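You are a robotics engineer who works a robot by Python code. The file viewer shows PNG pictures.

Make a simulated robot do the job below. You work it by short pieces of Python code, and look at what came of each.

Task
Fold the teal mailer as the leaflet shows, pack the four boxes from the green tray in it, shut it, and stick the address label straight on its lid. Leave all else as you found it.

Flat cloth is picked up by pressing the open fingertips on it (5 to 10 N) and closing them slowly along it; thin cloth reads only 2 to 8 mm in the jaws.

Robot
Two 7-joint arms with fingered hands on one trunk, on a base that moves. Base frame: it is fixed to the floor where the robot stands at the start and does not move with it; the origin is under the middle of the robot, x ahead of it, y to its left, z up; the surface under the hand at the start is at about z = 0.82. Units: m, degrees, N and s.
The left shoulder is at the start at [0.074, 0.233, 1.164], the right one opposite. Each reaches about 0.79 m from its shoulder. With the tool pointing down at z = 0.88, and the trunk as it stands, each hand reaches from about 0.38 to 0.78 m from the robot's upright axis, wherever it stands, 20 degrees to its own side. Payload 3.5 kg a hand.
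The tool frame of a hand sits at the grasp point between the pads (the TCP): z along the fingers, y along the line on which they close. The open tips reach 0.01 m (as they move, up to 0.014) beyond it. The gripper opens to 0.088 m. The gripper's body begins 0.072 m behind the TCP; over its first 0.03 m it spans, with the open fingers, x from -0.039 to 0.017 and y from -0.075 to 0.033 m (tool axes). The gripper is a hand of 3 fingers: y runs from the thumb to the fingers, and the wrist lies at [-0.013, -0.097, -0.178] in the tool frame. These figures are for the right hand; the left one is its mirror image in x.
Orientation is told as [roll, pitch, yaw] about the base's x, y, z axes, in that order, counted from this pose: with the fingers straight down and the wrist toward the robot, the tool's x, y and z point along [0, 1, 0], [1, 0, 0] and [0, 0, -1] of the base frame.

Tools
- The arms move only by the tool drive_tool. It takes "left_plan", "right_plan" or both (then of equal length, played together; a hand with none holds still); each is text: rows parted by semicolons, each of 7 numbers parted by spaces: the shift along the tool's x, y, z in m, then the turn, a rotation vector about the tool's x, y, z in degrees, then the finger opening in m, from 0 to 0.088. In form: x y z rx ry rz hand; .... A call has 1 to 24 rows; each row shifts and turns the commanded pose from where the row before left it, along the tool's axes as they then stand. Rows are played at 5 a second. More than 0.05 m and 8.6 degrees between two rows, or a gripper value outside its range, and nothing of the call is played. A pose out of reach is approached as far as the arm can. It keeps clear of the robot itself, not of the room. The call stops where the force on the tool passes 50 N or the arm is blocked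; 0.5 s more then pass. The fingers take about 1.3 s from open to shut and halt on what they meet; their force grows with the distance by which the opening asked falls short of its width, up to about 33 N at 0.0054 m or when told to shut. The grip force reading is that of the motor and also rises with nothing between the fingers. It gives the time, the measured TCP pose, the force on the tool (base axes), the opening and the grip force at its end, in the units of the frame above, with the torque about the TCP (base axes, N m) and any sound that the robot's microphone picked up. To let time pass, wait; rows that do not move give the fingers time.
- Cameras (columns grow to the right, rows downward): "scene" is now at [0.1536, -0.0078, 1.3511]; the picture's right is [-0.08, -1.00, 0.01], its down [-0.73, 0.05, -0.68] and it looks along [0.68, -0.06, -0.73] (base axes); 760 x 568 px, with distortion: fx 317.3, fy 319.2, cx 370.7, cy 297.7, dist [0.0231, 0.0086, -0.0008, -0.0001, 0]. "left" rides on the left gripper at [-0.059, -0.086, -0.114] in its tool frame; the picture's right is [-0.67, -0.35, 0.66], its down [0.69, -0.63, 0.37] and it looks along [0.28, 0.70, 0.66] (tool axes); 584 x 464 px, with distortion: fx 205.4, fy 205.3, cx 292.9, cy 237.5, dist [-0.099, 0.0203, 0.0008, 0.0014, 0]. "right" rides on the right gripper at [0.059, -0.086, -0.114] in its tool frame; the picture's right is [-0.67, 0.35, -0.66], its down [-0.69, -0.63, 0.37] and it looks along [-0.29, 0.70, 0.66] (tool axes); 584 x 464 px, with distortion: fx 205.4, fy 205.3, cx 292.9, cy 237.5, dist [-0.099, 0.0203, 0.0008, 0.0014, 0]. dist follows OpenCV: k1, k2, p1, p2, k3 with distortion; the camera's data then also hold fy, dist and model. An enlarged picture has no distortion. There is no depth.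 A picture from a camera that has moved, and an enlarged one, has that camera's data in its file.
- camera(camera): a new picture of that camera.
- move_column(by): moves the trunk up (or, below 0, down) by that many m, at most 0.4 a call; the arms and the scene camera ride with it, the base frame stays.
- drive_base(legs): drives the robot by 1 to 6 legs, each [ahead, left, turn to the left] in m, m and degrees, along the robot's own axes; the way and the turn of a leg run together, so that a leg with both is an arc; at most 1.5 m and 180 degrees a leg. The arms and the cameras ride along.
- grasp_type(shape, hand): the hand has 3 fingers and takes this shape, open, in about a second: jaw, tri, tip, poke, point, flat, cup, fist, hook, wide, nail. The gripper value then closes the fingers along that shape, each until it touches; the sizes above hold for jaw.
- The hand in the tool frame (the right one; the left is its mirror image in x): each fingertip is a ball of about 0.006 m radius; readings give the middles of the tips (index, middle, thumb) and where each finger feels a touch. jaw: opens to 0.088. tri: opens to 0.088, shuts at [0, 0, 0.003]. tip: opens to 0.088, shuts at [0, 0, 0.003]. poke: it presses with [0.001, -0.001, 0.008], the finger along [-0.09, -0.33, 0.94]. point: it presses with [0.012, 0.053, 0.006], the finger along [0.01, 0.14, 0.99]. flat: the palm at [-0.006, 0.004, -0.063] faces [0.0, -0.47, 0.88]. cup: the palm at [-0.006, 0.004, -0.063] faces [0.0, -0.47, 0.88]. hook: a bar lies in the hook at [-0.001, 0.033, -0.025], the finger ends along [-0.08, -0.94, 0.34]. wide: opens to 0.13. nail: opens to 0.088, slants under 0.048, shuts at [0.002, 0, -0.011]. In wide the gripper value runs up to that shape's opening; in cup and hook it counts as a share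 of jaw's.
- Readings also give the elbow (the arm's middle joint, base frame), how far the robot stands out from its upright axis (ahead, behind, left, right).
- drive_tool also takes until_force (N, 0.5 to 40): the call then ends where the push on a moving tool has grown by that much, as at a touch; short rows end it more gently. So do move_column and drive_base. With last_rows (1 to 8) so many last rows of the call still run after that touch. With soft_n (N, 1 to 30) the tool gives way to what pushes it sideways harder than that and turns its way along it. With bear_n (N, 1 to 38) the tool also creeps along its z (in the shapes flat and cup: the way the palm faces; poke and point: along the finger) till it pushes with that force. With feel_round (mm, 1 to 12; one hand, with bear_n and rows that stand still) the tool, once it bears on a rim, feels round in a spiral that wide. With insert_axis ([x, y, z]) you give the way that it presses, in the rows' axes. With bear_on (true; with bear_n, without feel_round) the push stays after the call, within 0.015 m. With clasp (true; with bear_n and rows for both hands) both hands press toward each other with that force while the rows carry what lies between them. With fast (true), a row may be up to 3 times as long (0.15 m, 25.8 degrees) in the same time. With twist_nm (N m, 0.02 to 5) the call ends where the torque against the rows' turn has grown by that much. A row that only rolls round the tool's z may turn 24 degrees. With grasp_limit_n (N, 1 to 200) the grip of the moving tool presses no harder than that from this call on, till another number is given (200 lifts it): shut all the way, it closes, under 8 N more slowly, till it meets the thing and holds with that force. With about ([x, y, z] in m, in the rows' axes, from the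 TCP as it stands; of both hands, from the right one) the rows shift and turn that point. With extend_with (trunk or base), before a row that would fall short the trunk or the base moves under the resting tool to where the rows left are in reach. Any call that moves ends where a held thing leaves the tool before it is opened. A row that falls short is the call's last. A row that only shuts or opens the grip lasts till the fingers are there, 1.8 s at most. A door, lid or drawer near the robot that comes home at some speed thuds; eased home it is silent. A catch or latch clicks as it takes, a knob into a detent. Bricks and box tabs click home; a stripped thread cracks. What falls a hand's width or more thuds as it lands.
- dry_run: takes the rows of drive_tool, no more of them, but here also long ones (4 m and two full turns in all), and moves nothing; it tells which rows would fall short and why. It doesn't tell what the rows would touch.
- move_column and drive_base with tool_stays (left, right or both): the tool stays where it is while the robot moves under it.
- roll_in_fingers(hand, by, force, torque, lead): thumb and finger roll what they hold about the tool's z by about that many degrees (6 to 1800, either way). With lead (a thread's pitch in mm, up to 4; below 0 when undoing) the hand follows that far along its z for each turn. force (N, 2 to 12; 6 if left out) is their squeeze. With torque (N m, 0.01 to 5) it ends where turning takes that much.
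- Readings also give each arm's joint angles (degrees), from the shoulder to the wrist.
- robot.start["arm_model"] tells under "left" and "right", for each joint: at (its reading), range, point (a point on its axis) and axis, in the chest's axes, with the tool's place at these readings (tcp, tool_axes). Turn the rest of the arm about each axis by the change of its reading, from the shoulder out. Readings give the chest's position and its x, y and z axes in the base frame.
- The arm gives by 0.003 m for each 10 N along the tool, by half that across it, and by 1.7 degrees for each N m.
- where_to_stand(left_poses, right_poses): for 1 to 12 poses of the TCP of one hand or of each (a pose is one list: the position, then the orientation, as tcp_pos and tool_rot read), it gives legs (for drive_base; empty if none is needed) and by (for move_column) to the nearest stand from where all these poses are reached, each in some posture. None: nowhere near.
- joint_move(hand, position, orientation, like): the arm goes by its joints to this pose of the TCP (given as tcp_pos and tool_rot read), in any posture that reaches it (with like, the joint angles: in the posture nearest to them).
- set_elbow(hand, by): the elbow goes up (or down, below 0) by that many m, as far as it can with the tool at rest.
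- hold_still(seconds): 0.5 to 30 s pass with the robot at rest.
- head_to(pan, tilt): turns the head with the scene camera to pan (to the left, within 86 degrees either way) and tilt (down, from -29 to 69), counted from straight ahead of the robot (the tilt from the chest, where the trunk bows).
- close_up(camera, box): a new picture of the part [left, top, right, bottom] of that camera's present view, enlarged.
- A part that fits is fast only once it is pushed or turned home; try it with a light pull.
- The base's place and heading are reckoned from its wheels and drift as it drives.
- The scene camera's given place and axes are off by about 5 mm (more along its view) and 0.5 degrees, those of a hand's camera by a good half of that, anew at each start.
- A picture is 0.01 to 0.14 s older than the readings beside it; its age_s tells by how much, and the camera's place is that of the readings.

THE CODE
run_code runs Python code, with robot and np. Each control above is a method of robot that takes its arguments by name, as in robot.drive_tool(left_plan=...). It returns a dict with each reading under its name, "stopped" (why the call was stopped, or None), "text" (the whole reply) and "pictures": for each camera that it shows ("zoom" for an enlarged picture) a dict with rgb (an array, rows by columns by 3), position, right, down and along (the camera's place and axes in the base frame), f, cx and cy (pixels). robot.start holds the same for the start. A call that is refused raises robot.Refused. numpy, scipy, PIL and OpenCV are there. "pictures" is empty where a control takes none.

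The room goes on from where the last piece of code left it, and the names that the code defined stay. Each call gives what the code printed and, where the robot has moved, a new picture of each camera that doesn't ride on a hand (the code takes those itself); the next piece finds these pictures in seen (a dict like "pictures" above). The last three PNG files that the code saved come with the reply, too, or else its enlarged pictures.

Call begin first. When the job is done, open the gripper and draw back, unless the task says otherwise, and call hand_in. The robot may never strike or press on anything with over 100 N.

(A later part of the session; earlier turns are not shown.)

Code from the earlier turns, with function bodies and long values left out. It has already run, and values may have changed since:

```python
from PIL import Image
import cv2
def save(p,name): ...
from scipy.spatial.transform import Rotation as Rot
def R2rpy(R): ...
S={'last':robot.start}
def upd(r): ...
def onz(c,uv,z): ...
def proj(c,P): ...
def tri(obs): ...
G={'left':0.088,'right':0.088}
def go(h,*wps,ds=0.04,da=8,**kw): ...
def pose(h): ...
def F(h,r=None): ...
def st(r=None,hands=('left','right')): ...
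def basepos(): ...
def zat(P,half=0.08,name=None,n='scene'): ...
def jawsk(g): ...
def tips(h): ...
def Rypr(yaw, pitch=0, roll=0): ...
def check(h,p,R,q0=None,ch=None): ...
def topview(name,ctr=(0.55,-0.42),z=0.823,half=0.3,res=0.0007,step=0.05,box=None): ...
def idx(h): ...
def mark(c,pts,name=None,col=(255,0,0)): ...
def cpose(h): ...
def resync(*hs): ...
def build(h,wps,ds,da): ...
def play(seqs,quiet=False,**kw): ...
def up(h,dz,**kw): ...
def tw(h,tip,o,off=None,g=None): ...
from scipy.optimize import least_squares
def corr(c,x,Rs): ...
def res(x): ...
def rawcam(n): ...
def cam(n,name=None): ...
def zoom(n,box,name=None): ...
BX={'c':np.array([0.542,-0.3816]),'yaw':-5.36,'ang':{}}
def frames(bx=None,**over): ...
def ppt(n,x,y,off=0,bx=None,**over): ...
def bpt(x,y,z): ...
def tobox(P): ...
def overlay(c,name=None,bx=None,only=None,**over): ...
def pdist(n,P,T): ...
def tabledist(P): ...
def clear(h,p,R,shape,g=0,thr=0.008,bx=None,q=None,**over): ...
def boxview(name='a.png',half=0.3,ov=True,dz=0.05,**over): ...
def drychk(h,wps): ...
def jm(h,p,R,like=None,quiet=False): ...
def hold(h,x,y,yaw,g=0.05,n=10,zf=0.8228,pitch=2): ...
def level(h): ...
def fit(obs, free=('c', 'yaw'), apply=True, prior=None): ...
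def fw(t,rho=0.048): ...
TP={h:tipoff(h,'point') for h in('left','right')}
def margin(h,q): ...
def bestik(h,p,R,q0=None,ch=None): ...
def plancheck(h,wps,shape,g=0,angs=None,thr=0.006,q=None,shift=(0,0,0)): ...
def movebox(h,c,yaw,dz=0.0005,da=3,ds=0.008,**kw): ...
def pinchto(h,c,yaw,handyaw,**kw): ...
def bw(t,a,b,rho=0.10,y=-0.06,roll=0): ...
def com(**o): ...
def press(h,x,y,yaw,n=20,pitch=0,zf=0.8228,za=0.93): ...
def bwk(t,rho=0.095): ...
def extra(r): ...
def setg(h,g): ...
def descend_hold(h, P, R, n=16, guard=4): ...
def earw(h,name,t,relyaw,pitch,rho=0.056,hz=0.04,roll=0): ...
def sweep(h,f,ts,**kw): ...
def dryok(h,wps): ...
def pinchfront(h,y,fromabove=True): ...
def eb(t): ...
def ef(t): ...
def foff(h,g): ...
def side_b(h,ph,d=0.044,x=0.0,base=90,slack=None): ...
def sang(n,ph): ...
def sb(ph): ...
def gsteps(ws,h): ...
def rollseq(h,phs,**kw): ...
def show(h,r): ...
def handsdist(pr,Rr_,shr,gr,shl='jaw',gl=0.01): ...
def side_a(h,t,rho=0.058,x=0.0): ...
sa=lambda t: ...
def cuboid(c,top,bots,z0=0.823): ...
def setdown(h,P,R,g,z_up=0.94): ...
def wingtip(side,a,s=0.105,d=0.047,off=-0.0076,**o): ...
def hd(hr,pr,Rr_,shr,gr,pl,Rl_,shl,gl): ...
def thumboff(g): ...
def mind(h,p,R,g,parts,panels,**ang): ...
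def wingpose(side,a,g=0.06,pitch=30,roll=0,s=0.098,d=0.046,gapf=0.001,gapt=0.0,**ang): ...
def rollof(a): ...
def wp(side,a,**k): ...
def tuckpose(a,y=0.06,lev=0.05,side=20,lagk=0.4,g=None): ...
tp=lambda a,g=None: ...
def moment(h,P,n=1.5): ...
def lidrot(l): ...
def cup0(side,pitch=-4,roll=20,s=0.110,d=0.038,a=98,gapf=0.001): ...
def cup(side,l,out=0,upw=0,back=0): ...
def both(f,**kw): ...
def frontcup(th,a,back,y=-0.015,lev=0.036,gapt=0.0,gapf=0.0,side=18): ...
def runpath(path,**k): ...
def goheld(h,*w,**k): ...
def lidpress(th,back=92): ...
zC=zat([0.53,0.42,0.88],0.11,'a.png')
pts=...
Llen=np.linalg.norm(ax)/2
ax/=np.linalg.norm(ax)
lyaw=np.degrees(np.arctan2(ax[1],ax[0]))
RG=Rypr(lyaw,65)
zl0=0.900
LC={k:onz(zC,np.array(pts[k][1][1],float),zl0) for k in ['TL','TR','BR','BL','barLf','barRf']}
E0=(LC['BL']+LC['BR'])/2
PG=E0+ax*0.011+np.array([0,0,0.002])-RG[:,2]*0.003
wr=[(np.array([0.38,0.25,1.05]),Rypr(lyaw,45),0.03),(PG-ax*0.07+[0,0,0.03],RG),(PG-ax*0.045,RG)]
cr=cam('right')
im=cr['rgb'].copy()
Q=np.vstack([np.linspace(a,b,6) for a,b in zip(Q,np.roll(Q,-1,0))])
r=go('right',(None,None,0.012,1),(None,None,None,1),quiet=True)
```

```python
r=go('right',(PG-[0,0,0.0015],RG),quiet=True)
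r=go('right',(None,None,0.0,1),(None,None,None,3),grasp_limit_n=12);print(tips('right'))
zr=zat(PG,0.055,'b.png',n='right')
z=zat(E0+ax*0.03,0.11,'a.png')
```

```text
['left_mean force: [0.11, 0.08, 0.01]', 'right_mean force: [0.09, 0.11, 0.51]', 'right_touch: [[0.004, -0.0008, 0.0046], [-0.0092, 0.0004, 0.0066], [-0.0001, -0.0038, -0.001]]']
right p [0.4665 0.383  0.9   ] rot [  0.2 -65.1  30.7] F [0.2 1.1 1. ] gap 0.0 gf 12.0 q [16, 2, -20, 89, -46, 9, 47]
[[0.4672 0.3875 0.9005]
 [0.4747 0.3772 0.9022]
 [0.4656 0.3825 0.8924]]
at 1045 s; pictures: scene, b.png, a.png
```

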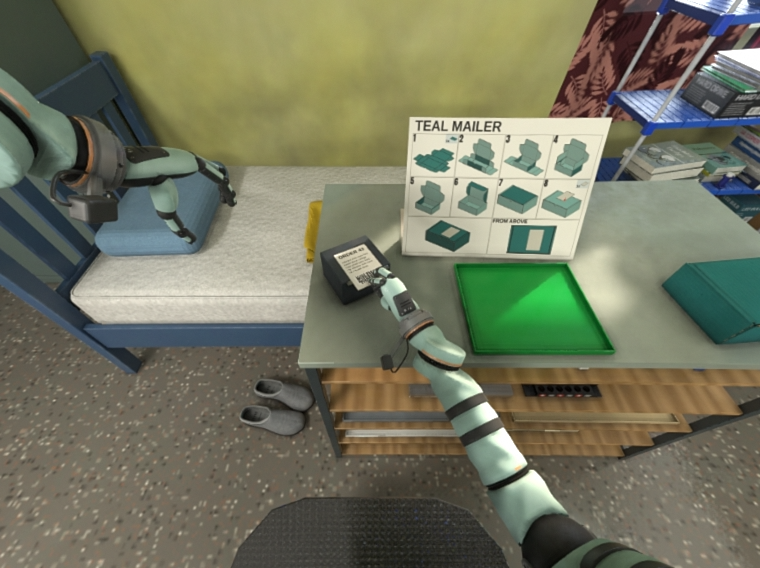

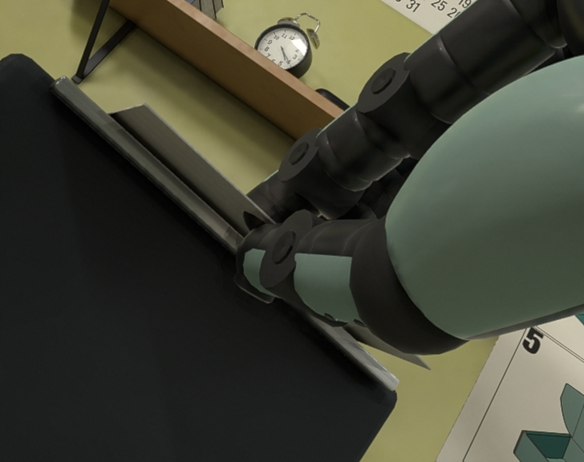

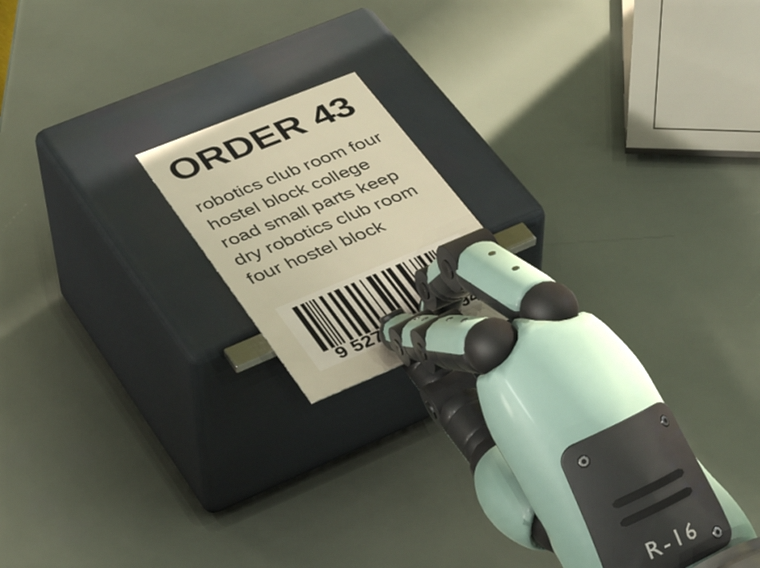

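```python
p,R=cpose('right')
r=go('right',(p-ax*0.015+[0,0,0.004],R),ds=0.003,until_force=6);print(r['ok'])
zr=zat(PG,0.07,'b.png',n='right')
z=zat(E0+ax*0.03,0.11,'a.png')
```

```text
['right_touch: [[0.0041, 0.0, 0.0042], [-0.0088, -0.0013, 0.0054], [0.0003, -0.0048, -0.0006]]']
right p [0.4528 0.3741 0.9031] rot [  0.3 -64.8  30.4] F [-0.5  0.9  0.8] gap 0.0 gf 11.7 q [14, 4, -21, 93, -45, 7, 49]
True
at 1046 s; pictures: scene, b.png, a.png
```

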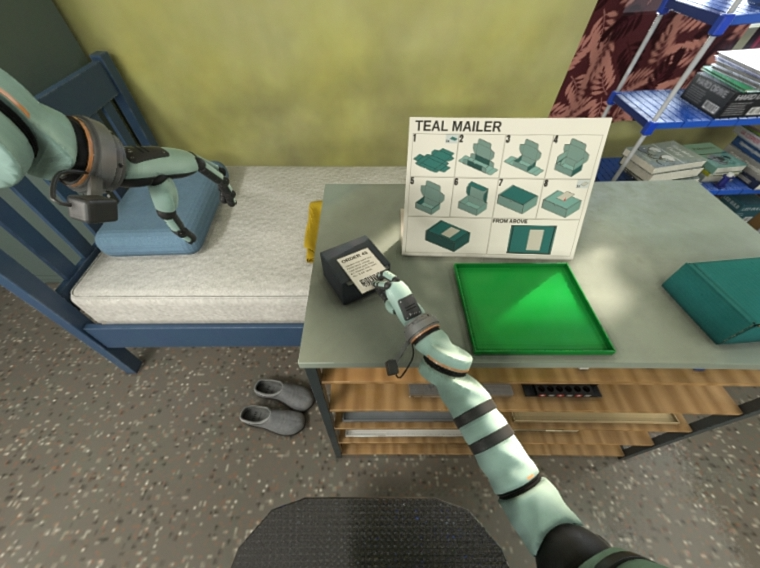

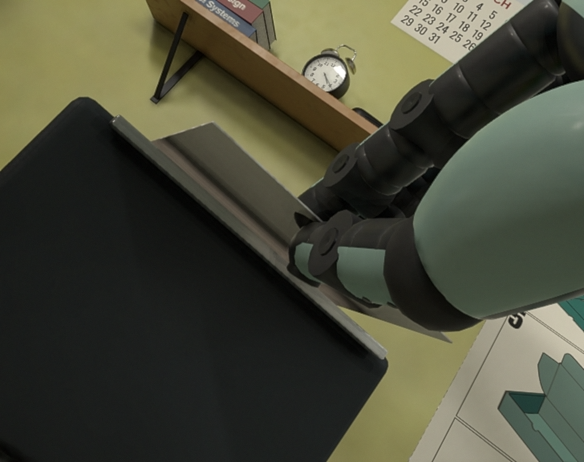

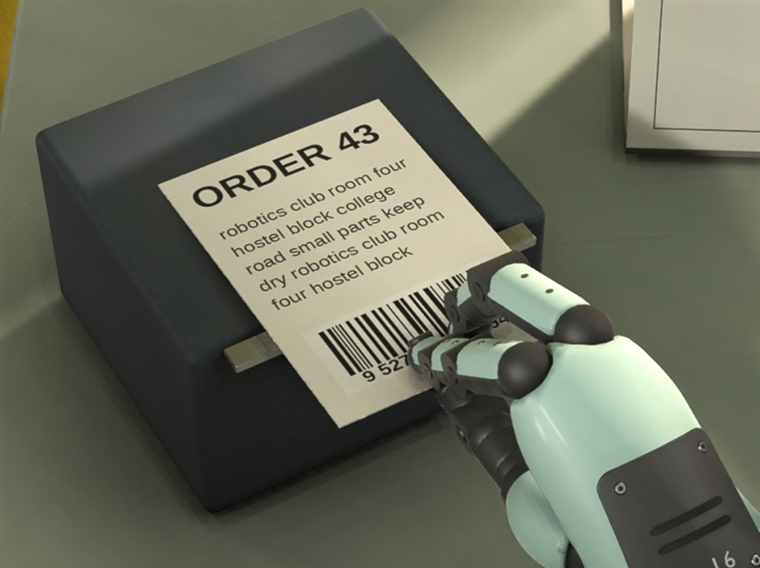

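```python
p,R=cpose('right')
r=go('right',(p-ax*0.03+[0,0,0.015],R),ds=0.006,until_force=6,quiet=True);print(r['ok'],r['stopped'])
r=go('right',(p-ax*0.05+[0,0,0.09],R),ds=0.012,quiet=True);print(r['ok'],r['stopped'],r.get('right_touch'))
p,R=pose('right')
zr=zat(p+ax*0.04,0.11,'b.png',n='right')
z=zat(p+ax*0.04,0.11,'a.png')
zl_=zat(p+ax*0.04,0.11,'c.png',n='left')
st()
```

```text
True None
True None [[0.0044, -0.0008, 0.0033], [-0.0087, -0.001, 0.0026], [0.0, -0.0021, 0.0015]]
left p [0.3801 0.5997 1.1198] rot [ -0.3 -10.  -29.9] F [-0.3 -0.2  0.3] gap 0.0574 gf 0.1 q [76, 90, -53, 126, 100, -61, 49]
right p [0.4103 0.3499 0.9936] rot [  0.5 -64.9  30.6] F [0.4 0.2 0.5] gap 0.0 gf 11.8 q [17, 24, -32, 118, -28, -21, 61]
at 1050 s; pictures: scene, b.png, a.png, c.png
```

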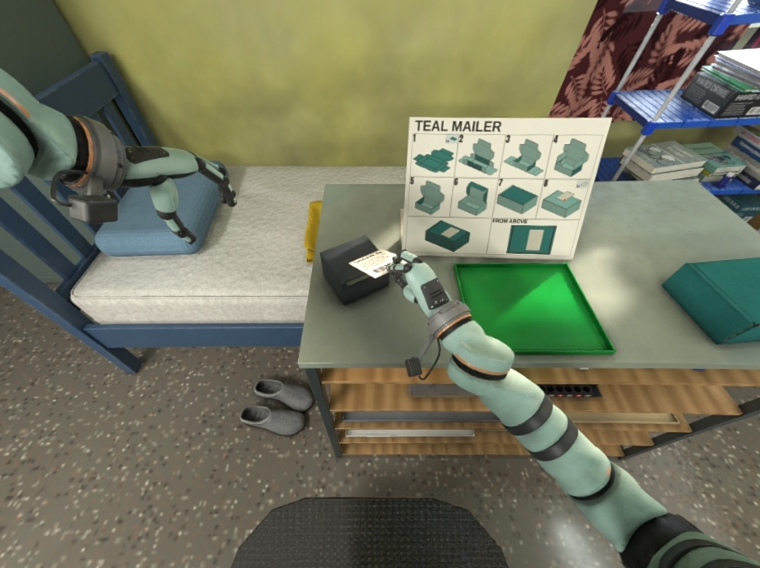

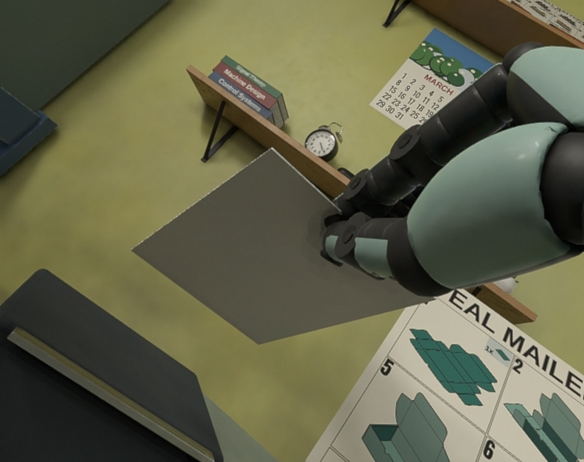

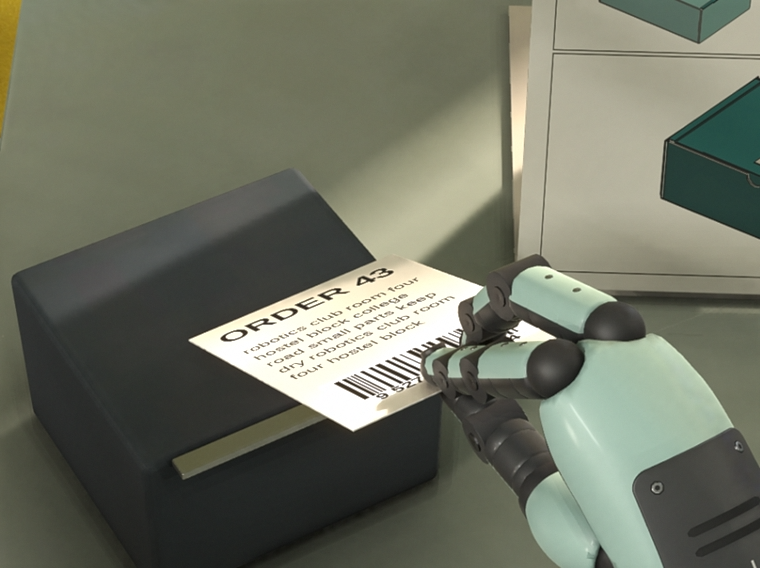

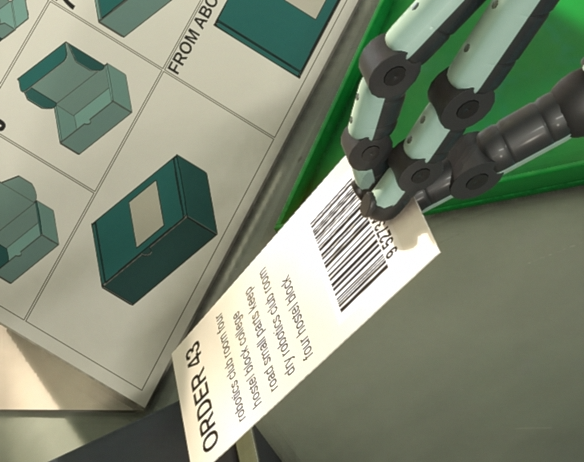

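```python
LW,LL=0.076,0.114
LCN={'TL':[LL,LW/2,0],'TR':[LL,-LW/2,0],'BL':[0,LW/2,0],'BR':[0,-LW/2,0]}
def fitlabel(obs,x0=None,wts=None):
    p,R=pose('right');R0_=R@np.array([[0,1,0],[0,0,1],[1,0,0]],float)  # columns: along, left, up
    def mk(x): return R0_@Rot.from_rotvec(x[3:]/100).as_matrix(),p+R0_@(np.array([-0.008,0,0])+x[:3]/1000)
    def res(x):
        Q,t=mk(x);o=[]
        for ob in obs:
            c,k,uv=ob[:3];w=ob[3] if len(ob)>3 else 1
            P=t+Q@np.array(LCN[k]);o+=list(w*(proj(c,P)[0]-np.array(uv))/c['f']*np.linalg.norm(P-c['position'])*1000)
        return np.r_[o,x*0.01]
    s=least_squares(res,np.zeros(6));Q,t=mk(s.x)
    print('offs mm',np.round(s.x[:3],1),'rot deg',np.round(np.degrees(s.x[3:]/100),1),'res',np.round(s.fun[:-6],1))
    return R.T@Q,R.T@(t-p)
o1=[(z,'TL',(188,340)),(z,'TR',(398,254)),(z,'BL',(354,431))]
o2=[(zr,'TL',(132,250)),(zr,'TR',(260,344)),(zr,'BL',(273,149)),(zr,'BR',(436,298))]
fitlabel(o1);fitlabel(o2);LQ,Lt=fitlabel(o1+o2)
r=go('right',([0.40,0.25,1.04],Rypr(8,70)),ds=0.025,da=5,quiet=True);print(r['ok'],r['stopped'])
r=upd(robot.drive_base(legs=[[-0.03,-0.72,0]]));resync('left');resync('right');print(r['stopped'],basepos(),r.get('right_touch'))
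r=upd(robot.head_to(pan=0,tilt=45))
st()
z=boxview('a.png',0.2,False,0.06)
```

```text
offs mm [-10.1   4.5   6.6] rot deg [-0.3  3.2 -0.6] res [ 0. -0. -0.  0. -0.  0.]
offs mm [ 2.8 -2.1  2.9] rot deg [-1.1  3.1 -0.3] res [ 0.2  0.1 -0.2 -0.1 -0.1 -0.1  0.1  0. ]
offs mm [ 0.9 -0.7  1.4] rot deg [-0.9  2.8 -0.5] res [ 1.3 -0.4 -0.4 -0.6  0.5 -0.2 -0.6 -0.3 -0.4  0.2 -0.9 -0.8  0.5  0.3]
True None
None (array([-0.1206, -0.3452,  0.    ]), 0.7999999999999989) [[0.0061, -0.0004, 0.0028], [-0.0089, -0.0006, 0.0036], [0.0009, -0.002, 0.0019]]
left p [ 0.3497 -0.1192  1.1195] rot [ -0.4 -10.  -29.5] F [-0.3  0.4 -0.4] gap 0.0574 gf 0.0 q [76, 90, -53, 126, 100, -61, 49]
right p [ 0.3712 -0.4698  1.0405] rot [ -0.8 -69.8   9.3] F [-1.4  0.4  0.1] gap 0.0 gf 12.2 q [5, 16, -21, 130, -37, -31, 59]
at 1056 s; pictures: scene, a.png
```

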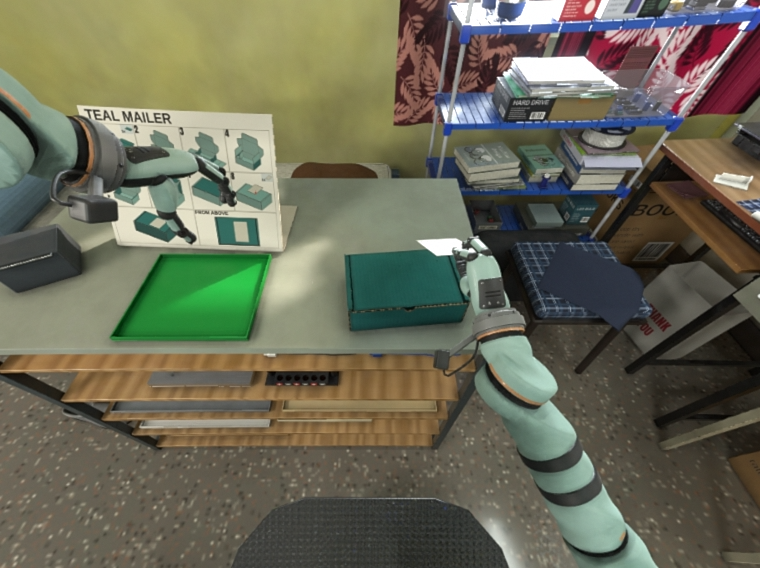

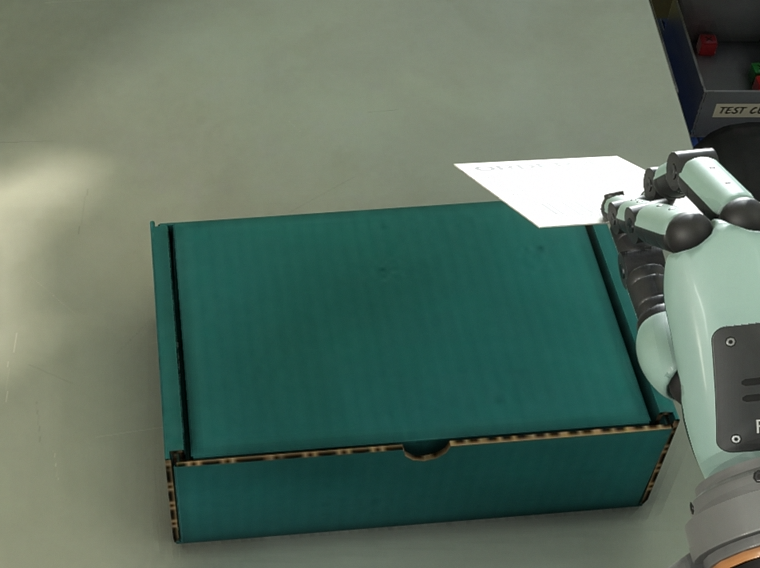

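```python
r=go('right',([0.39,-0.57,1.04],Rypr(8,70)),ds=0.025,da=5,quiet=True);print(r['ok'],r['stopped'])
z=zat(bpt(0,0,0.885),0.15,'a.png')
```

```text
True None
at 1058 s; pictures: scene, a.png
```

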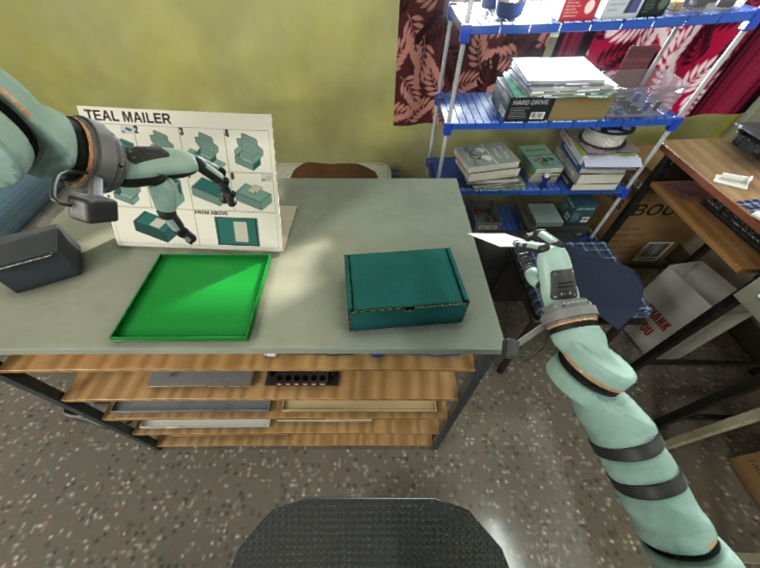

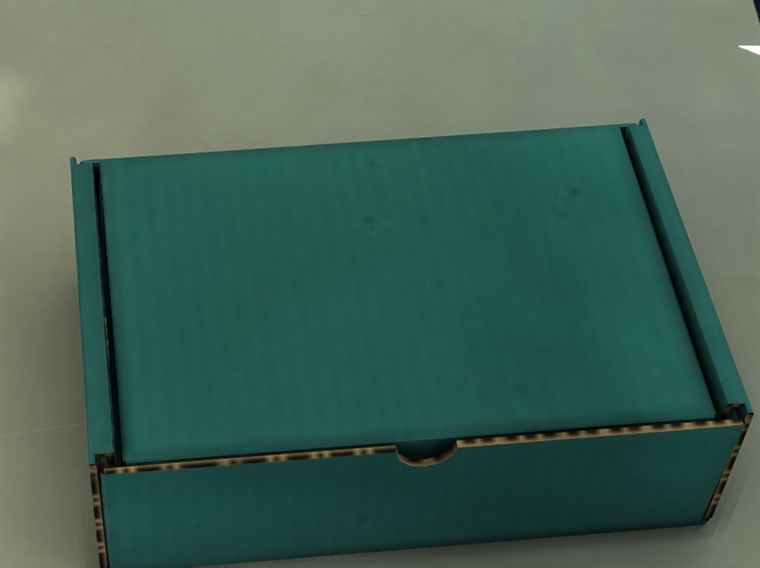

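```python
def lidmeas(z,uv,zb=0.8945,zf=0.8925):
    P=[onz(z,np.array(u,float),zz) for u,zz in zip(uv,[zb,zb,zf,zf])]
    an=lambda d:np.degrees(np.arctan2(d[1],d[0]))
    y=[an(P[0]-P[1])-90,an(P[3]-P[2])-90,an(P[0]-P[3]),an(P[1]-P[2])]
    print('yaws',np.round(y,2),'len',[round(float(np.linalg.norm(a-b)),4) for a,b in [(P[0],P[1]),(P[3],P[2]),(P[0],P[3]),(P[1],P[2])]])
    return np.mean(P,0),float(np.average(y,weights=[2,2,1,1]))
Cl,yl=lidmeas(z,[(100,160),(620,126),(716,417),(122,461)]);print(Cl,yl)
BX['yaw']=yl;BX['c']=Cl[:2].copy();BX['ang'].update(back=92.5,lid=88.3,tuck=88,front=87)
overlay(z,'a.png',only=['lid','front','outL','outR'])
def labelpose(slope,hz,dx=0,dy=0,dyaw=0):
    # far edge middle at the target, hz over the lid; label sloping down to it
    Q=Rot.from_euler('z',yl+dyaw,degrees=True).as_matrix()@Rot.from_euler('y',slope,degrees=True).as_matrix()
    far=bpt(LL/2+dx,-0.020+dy,0.8942+hz);t=far-Q@np.array([LL,0,0])
    R=Q@LQ.T;return (t-R@Lt,R)
for sl in [20,14,10]:
    w=labelpose(sl,0);print(sl,tobox(w[0]),R2rpy(w[1]))
    plancheck('right',[w],'jaw',0.0,q=S['last']['right_joint angles'],thr=0.03)
    plancheck('right',[w],'jaw',0.012,q=S['last']['right_joint angles'],thr=0.012)
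```

```text
yaws [6.16 6.11 6.27 5.83] len [0.2162, 0.215, 0.152, 0.1522]
[ 0.4549 -0.397   0.8935] 6.107319596931741
20 [-0.0437 -0.0192  0.9298] [  3.3131 -72.7476   3.1644]
0 e0.000 [8, 6, -26, 99, -104, -30, 121] elb [-0.03 -0.6   0.88] ['thumb-front 19', 'thumb-lid 22', 'thumb-tuck 22']
0 e0.000 [8, 6, -26, 99, -104, -30, 121] elb [-0.03 -0.6   0.88] []
14 [-0.0469 -0.0192  0.919 ] [  4.8874 -78.7356   1.6365]
0 e0.000 [17, 19, -42, 93, 58, 56, -74] elb [ 0.01 -0.65  0.9 ] ['thumb-front 5', 'thumb-lid 8', 'index-lid 26', 'middle-lid 25', 'thumb-tuck 8']
0 e0.000 [17, 19, -42, 93, 58, 56, -74] elb [ 0.01 -0.65  0.9 ] ['thumb-front 2', 'thumb-lid 5', 'thumb-tuck 5']
10 [-0.0484 -0.0192  0.9117] [  7.3457 -82.7169  -0.7911]
0 e0.000 [12, 10, -31, 88, 36, 50, -57] elb [-0.01 -0.61  0.88] ['index-front 28', 'thumb-front -4', 'thumb-lid -1', 'index-lid 19', 'middle-lid 18', 'index-tuck 27', 'thumb-tuck -1']
0 e0.000 [12, 10, -31, 88, 36, 50, -57] elb [-0.01 -0.61  0.88] ['thumb-front -8', 'thumb-lid -4', 'thumb-tuck -4']
at 1058 s; pictures: a.png
```

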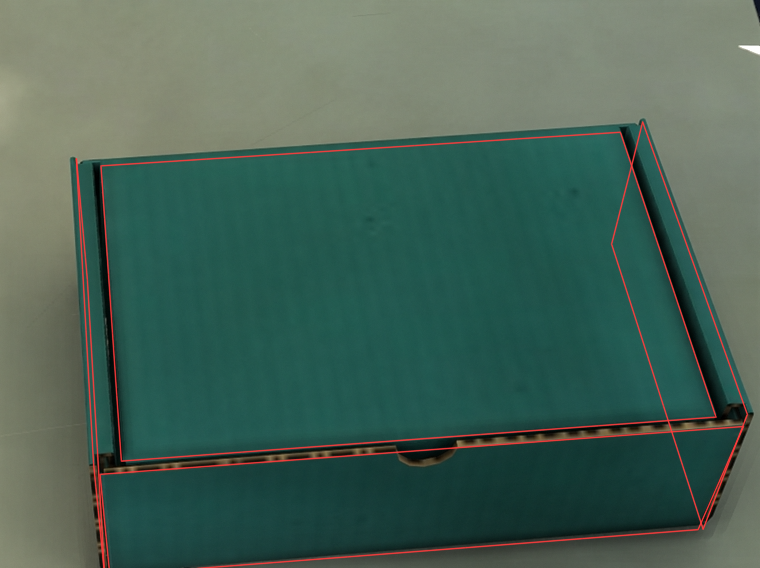

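```python
r=upd(robot.drive_base(legs=[[0.035,0,0]]));resync('left');resync('right');print(r['stopped'],basepos())
r=upd(robot.grasp_type(shape='point',hand='left'));G['left']=0.088;resync('left');TP['left']=idx('left')
z0=zat(bpt(0,0,0.885),0.15,'c.png')
RPn=Rypr(-68,-5)
pin=bpt(LL/2-0.005,-0.02,0.8942+0.007)
wpin=tw('left',pin,RPn,TP['left'])
plancheck('left',[wpin],'point',0,q=S['last']['left_joint angles'],thr=0.015)
wh=labelpose(23,0.015)
print(hd('',wh[0]-[0,0,0.045],wh[1],'jaw',0.003,wpin[0],wpin[1],'point',0))
print(dryok('right',[(wh[0]+[0,0,0.04],wh[1]),wh,(wh[0]-[0,0,0.04],wh[1])]))
overlay(z0,'a.png',only=['lid','front','outL','outR'])
```

```text
None (array([-0.0844, -0.3373,  0.    ]), 0.5)
0 e0.000 [79, 22, -66, 57, 105, -66, -6] elb [ 0.27 -0.08  1.12] ['index-lid 1']
(np.float64(0.066), 'index', 'thumb')
True
at 1061 s; pictures: scene, c.png, a.png
```

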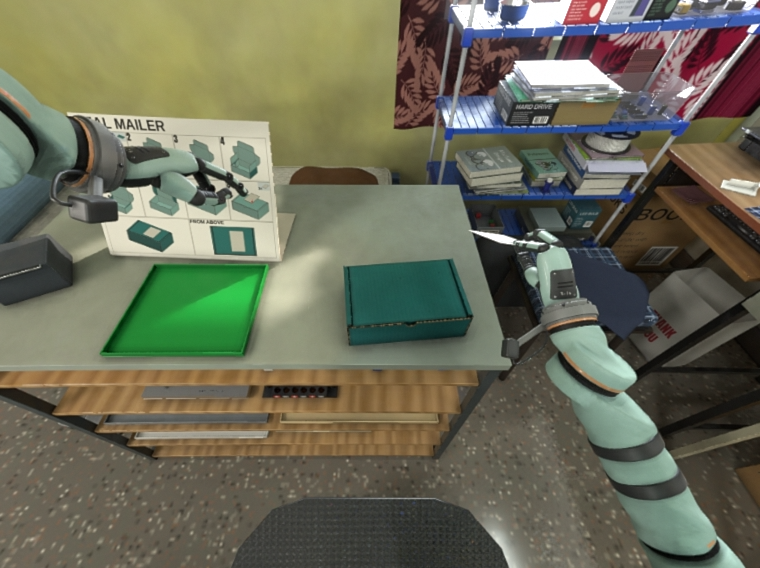

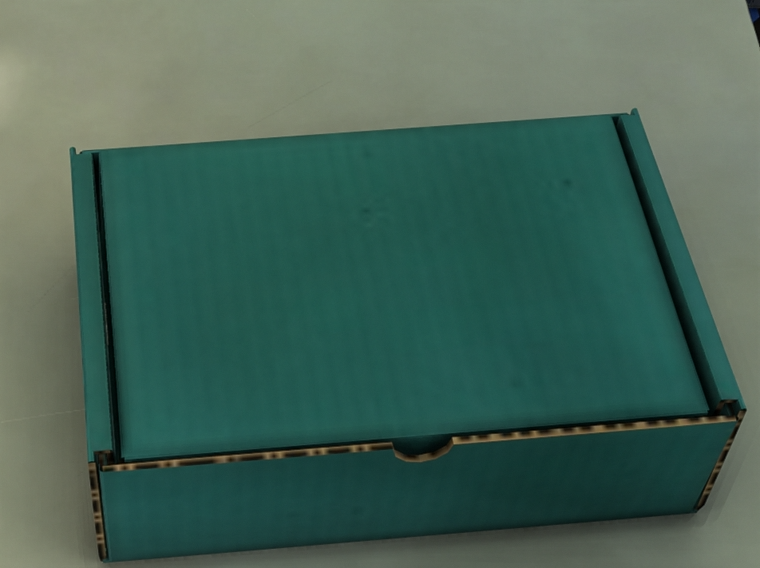

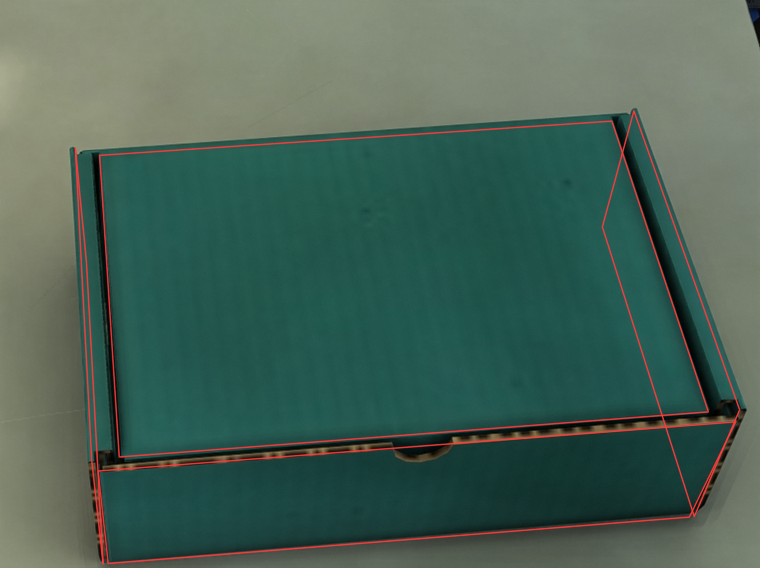

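```python
Cl,yl=lidmeas(z0,[(99,151),(613,114),(709,411),(122,457)]);print(Cl,yl)
BX['yaw']=yl;BX['c']=Cl[:2].copy()
wh=labelpose(22,0.015)
r=go('right',(wh[0]+[0,0,0.05],wh[1]),ds=0.025,da=5,quiet=True);print(r['ok'],r['stopped'])
r=go('right',wh,ds=0.012,quiet=True);print(r['ok'],r['stopped'])
def drawlabel(c,name):
    p,R=pose('right');Q=np.array([p+R@(Lt+LQ@np.array(LCN[k])) for k in ['TL','TR','BR','BL']])
    T=np.array([bpt(x,y-0.02,0.8942) for x,y in [(LL/2,LW/2),(LL/2,-LW/2),(-LL/2,-LW/2),(-LL/2,LW/2)]])
    im=c['rgb'].copy()
    for P,col in [(Q,(255,60,60)),(T,(255,255,0))]:
        P=np.vstack([np.linspace(a,b,6) for a,b in zip(P,np.roll(P,-1,0))]);cv2.polylines(im,[np.round(proj(c,P)*8).astype(np.int32)],True,col,1,cv2.LINE_AA,3)
    Image.fromarray(im).save(name)
z=zat(bpt(0,-0.02,0.91),0.11);save(z,'a.png');drawlabel(z,'b.png')
zr=zat(bpt(0,-0.02,0.925),0.10,n='right');drawlabel(zr,'c.png')
st()
```

```text
yaws [6.54 6.23 6.52 5.65] len [0.2169, 0.2146, 0.1511, 0.1523]
[ 0.455  -0.3974  0.8935] 6.284489921934472
True None
True None
left p [ 0.3839 -0.1191  1.1189] rot [ -0.4 -10.  -29.5] F [-0.   0.4 -0.2] gap 0.0805 gf 0.0 q [76, 90, -53, 126, 100, -61, 49]
right p [ 0.4154 -0.4212  0.9482] rot [  3.2 -70.7   3.5] F [ 0.3 -0.4  1.1] gap 0.0 gf 11.8 q [7, 14, -33, 111, -82, -37, 105]
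at 1065 s; pictures: scene, a.png, b.png, c.png
```

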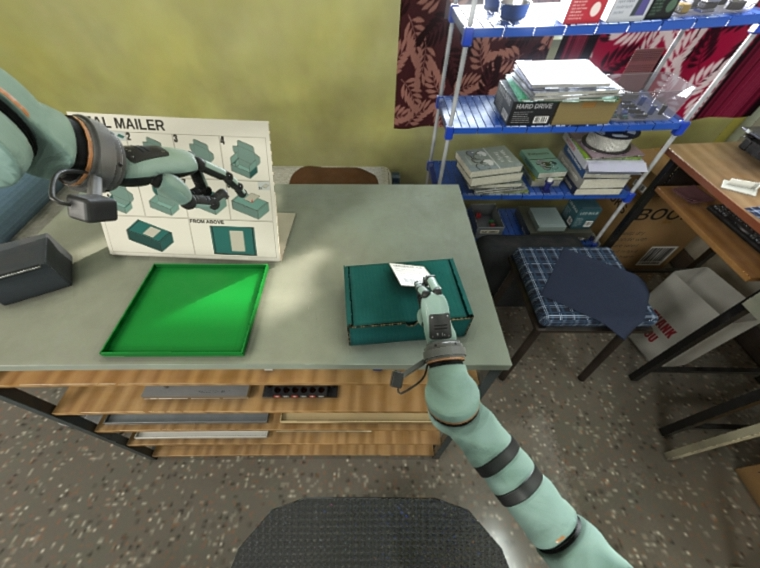

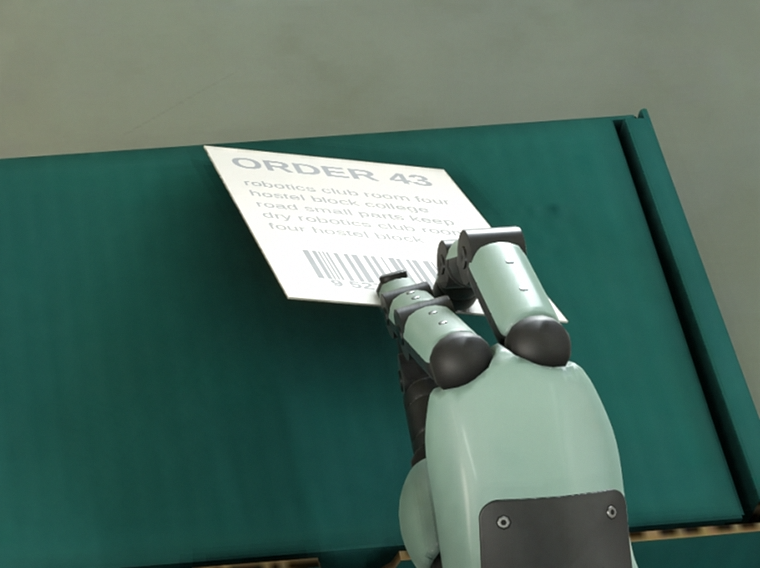

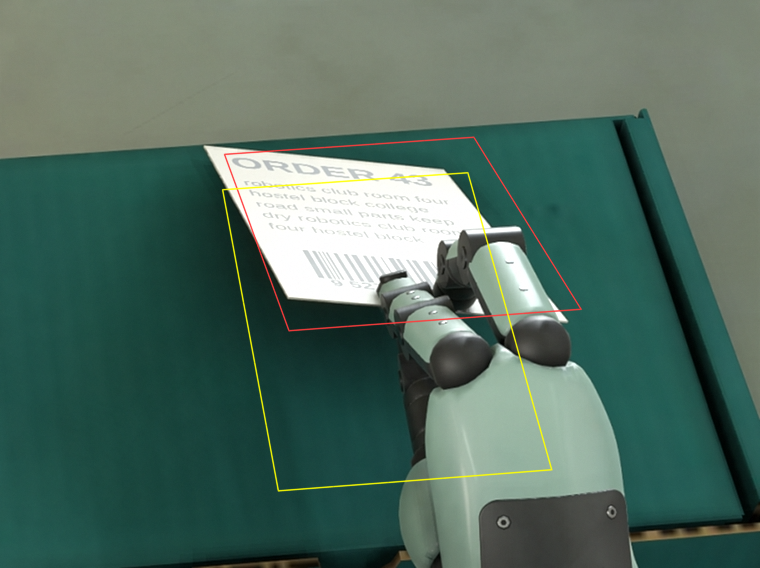

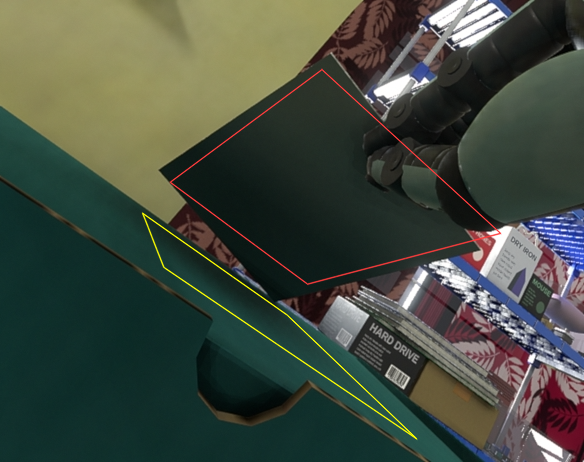

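```python
o1=[(z,'TL',(204,145)),(z,'TR',(443,170)),(z,'BL',(288,297)),(z,'BR',(567,321))]
o2=[(zr,'TL',(160,171)),(zr,'TR',(279,301)),(zr,'BL',(331,54)),(zr,'BR',(481,250))]
fitlabel(o1);fitlabel(o2);LQ,Lt=fitlabel(o1+o2)
p,R=pose('right');print([tobox(p+R@(Lt+LQ@np.array(LCN[k]))) for k in ['TL','TR','BR','BL']]);print(S['last']['right_fingertips'],S['last']['right_touch'])
r=up('right',0.012,quiet=True)
wh=labelpose(22,0.018);print(R2rpy(wh[1]))
plancheck('right',[wh],'jaw',0.0,q=S['last']['right_joint angles'],thr=0.03)
r=go('right',wh,ds=0.01,da=3,quiet=True);print(r['ok'],r['stopped'],r['right_fingertips'])
z=zat(bpt(0,-0.02,0.91),0.11);save(z,'a.png');drawlabel(z,'b.png')
zr=zat(bpt(0,-0.02,0.925),0.10,n='right');drawlabel(zr,'c.png')
```

```text
offs mm [ 6.1 -0.4  1.5] rot deg [10.5  6.   1.9] res [-0.   0.1  0.  -0.1  0.  -0.1 -0.   0.1]
offs mm [ 4.1 -0.   2.2] rot deg [9.4 5.9 1.7] res [ 0.3 -0.  -0.4 -0.  -0.3  0.2  0.4 -0.2]
offs mm [4.4 0.1 2.4] rot deg [9.9 6.  1.7] res [ 0.2  0.3  0.7 -0.4 -0.2  0.2  0.2 -0.   0.3 -0.3 -0.9  0.2 -0.2 -0.1  0.1 -0.2]
[array([0.0598, 0.0237, 0.9106]), array([ 0.0572, -0.0508,  0.8962]), array([-0.0459, -0.0565,  0.9445]), array([-0.0433,  0.0181,  0.9589])]
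[[0.0062, 0.0025, 0.0023], [-0.0079, 0.0026, 0.0038], [0.0, -0.0041, 0.002]] [[0.0062, 0.0016, 0.0025], [-0.0078, -0.0011, 0.0019], [0.0012, 0.0001, 0.0025]]
[-32.2939 -71.1492  38.8294]
0 e0.000 [8, 19, -35, 111, -87, -36, 103] elb [ 0.   -0.66  0.89] []
True None [[0.0062, 0.0025, 0.0023], [-0.0079, 0.0026, 0.0038], [0.0, -0.0041, 0.002]]
at 1067 s; pictures: scene, a.png, b.png, c.png
```

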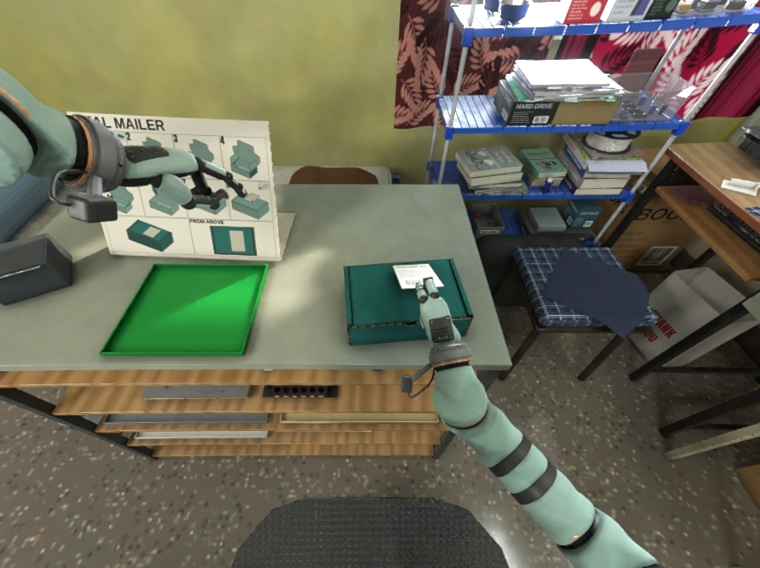

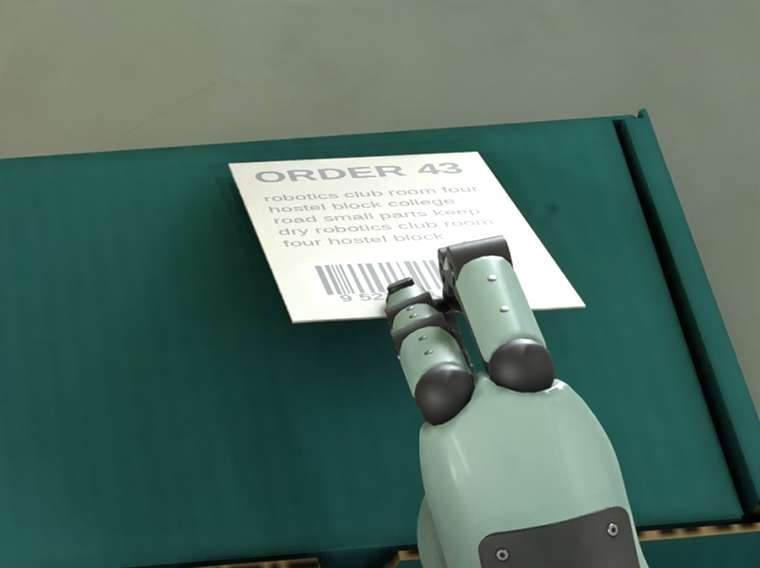

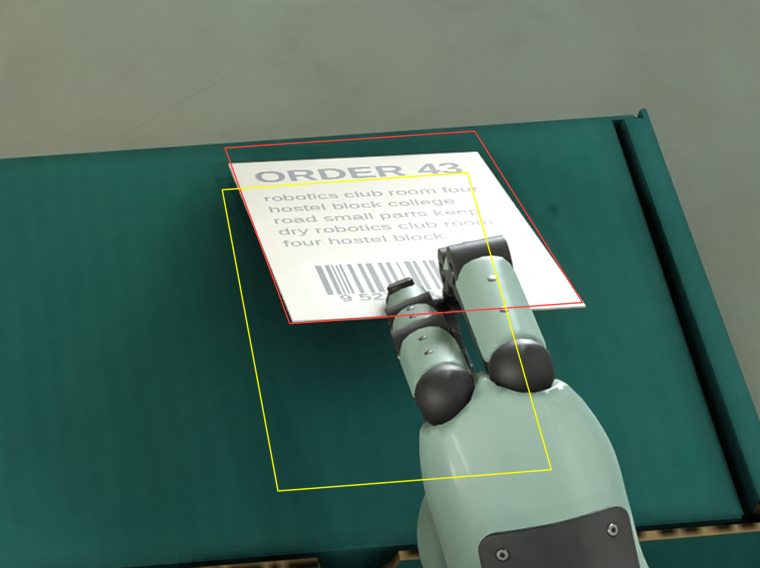

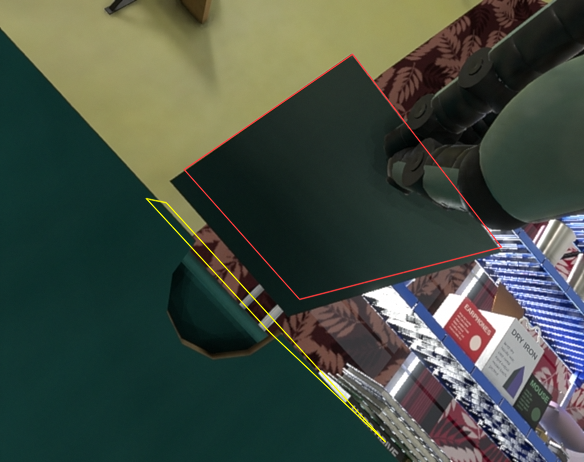

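```python
o1=[(z,'TL',(229,163)),(z,'TR',(478,151)),(z,'BL',(292,322)),(z,'BR',(585,307))]
o2=[(zr,'TL',(170,180)),(zr,'TR',(290,315)),(zr,'BL',(352,55)),(zr,'BR',(502,249))]
LQ,Lt=fitlabel(o1+o2)
p,R=pose('right');print([tobox(p+R@(Lt+LQ@np.array(LCN[k]))) for k in ['TL','TR','BR','BL']])
w0=labelpose(26,0.0);RH_=w0[1];print(R2rpy(RH_),tobox(w0[0]))
pv=np.array([0,0,0.003]);loc=LQ.T@(pv-Lt);print('pinch in label',loc)
def lowered(sl):
    Q=Rot.from_euler('z',yl,degrees=True).as_matrix()@Rot.from_euler('y',sl,degrees=True).as_matrix()
    far=bpt(LL/2,-0.020,0.8942);P=far+Q@(loc-[LL,0,0]);return (P-RH_@pv,RH_)
plancheck('right',[lowered(s) for s in [26,15,10.5]],'jaw',0.0,q=S['last']['right_joint angles'],thr=0.02)
print([tobox(lowered(s)[0]) for s in [26,15,10.5]])
r=go('right',w0,ds=0.005,da=2,quiet=True);print(r['ok'],r['stopped'])
r=go('right',lowered(21),lowered(16),ds=0.004,until_force=4,quiet=True);print(r['ok'],r['stopped'],F('right'),r.get('right_touch'))
z=zat(bpt(0,-0.02,0.91),0.11);drawlabel(z,'a.png')
zr=zat(bpt(0,-0.02,0.91),0.10,'b.png',n='right')
```

```text
offs mm [ 4.7 -0.3  1.9] rot deg [10.6  9.2  1.6] res [-0.4  0.9 -0.5  0.5 -0.3 -0.  -0.4 -0.6  1.4  0.4  0.2 -0.3 -0.   0.3 -0.5  0.4]
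[array([0.056 , 0.0169, 0.9053]), array([ 0.0553, -0.0591,  0.9044]), array([-0.0479, -0.0588,  0.9529]), array([-0.0472,  0.0172,  0.9539])]
[-32.3292 -70.1727  39.4275] [-0.0428 -0.0201  0.9414]
pinch in label [ 0.0065 -0.0001 -0.0008]
0 e0.000 [8, 20, -35, 109, -88, -36, 105] elb [ 0.   -0.66  0.89] []
1 e0.000 [8, 20, -37, 107, -92, -39, 112] elb [-0.   -0.66  0.89] ['thumb-front 12', 'thumb-lid 14', 'thumb-tuck 14']
2 e0.000 [8, 21, -38, 105, -94, -40, 114] elb [-0.   -0.66  0.89] ['thumb-front 4', 'index-lid 19', 'thumb-lid 6', 'thumb-tuck 6']
[array([-0.0428, -0.0201,  0.9414]), array([-0.0499, -0.0201,  0.9221]), array([-0.0517, -0.0201,  0.9138])]
True None
True None [ 0.0281 -1.3339 -1.4   ] [[0.005, 0.0008, 0.0023], [-0.0073, -0.001, 0.0036], [0.0001, -0.001, 0.0022]]
at 1069 s; pictures: scene, a.png, b.png
```

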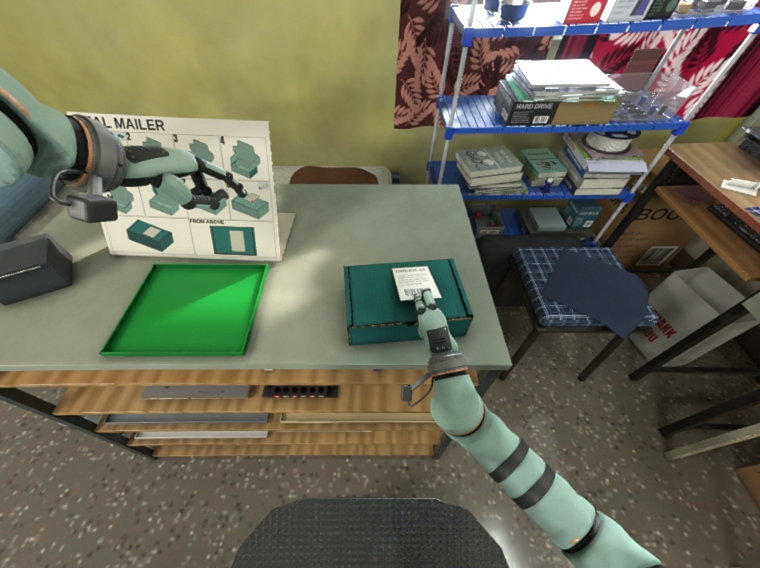

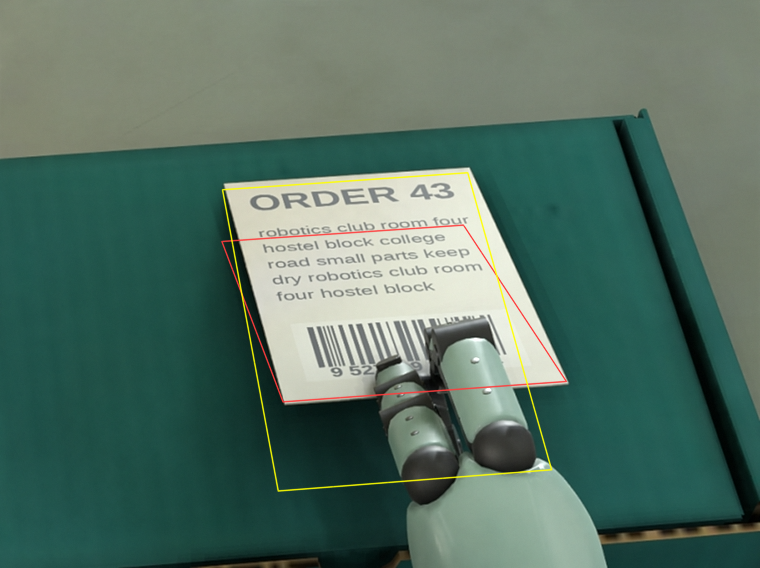

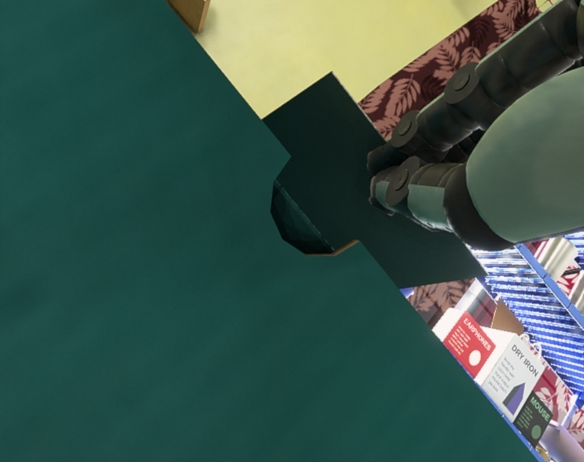

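```python
w=lowered(10.5);r=go('right',w,ds=0.003,until_force=4,quiet=True);print(r['ok'],r['stopped'],F('right'),r.get('right_touch'))
pin=bpt(LL/2-0.005,-0.02,0.8942+0.007)
wa=tw('left',pin+[0,0,0.018],RPn,TP['left']);wb=tw('left',pin+np.array([0,0.05,0.08]),RPn,TP['left'])
r=go('left',wb,quiet=True);print(r['ok'],r['stopped'])
r=go('left',wa,ds=0.02,quiet=True);print(r['ok'],r['stopped'],tobox(tips('left')[0]))
z=zat(bpt(0,-0.02,0.91),0.11);save(z,'a.png')
for uv in [(224,184),(470,168)]: print(tobox(onz(z,np.array(uv),0.8945)))
save(zat(pin,0.07,n='left'),'b.png')
```

```text
True None [0.3866 0.5104 0.3   ] [[0.0059, 0.0006, 0.0028], [-0.0076, -0.0008, 0.0032], [0.0001, -0.0013, 0.002]]
True None
True None [ 0.0525 -0.0214  0.9182]
[0.0593 0.0176 0.8945]
[ 0.0588 -0.0591  0.8945]
at 1074 s; pictures: scene, a.png, b.png
```

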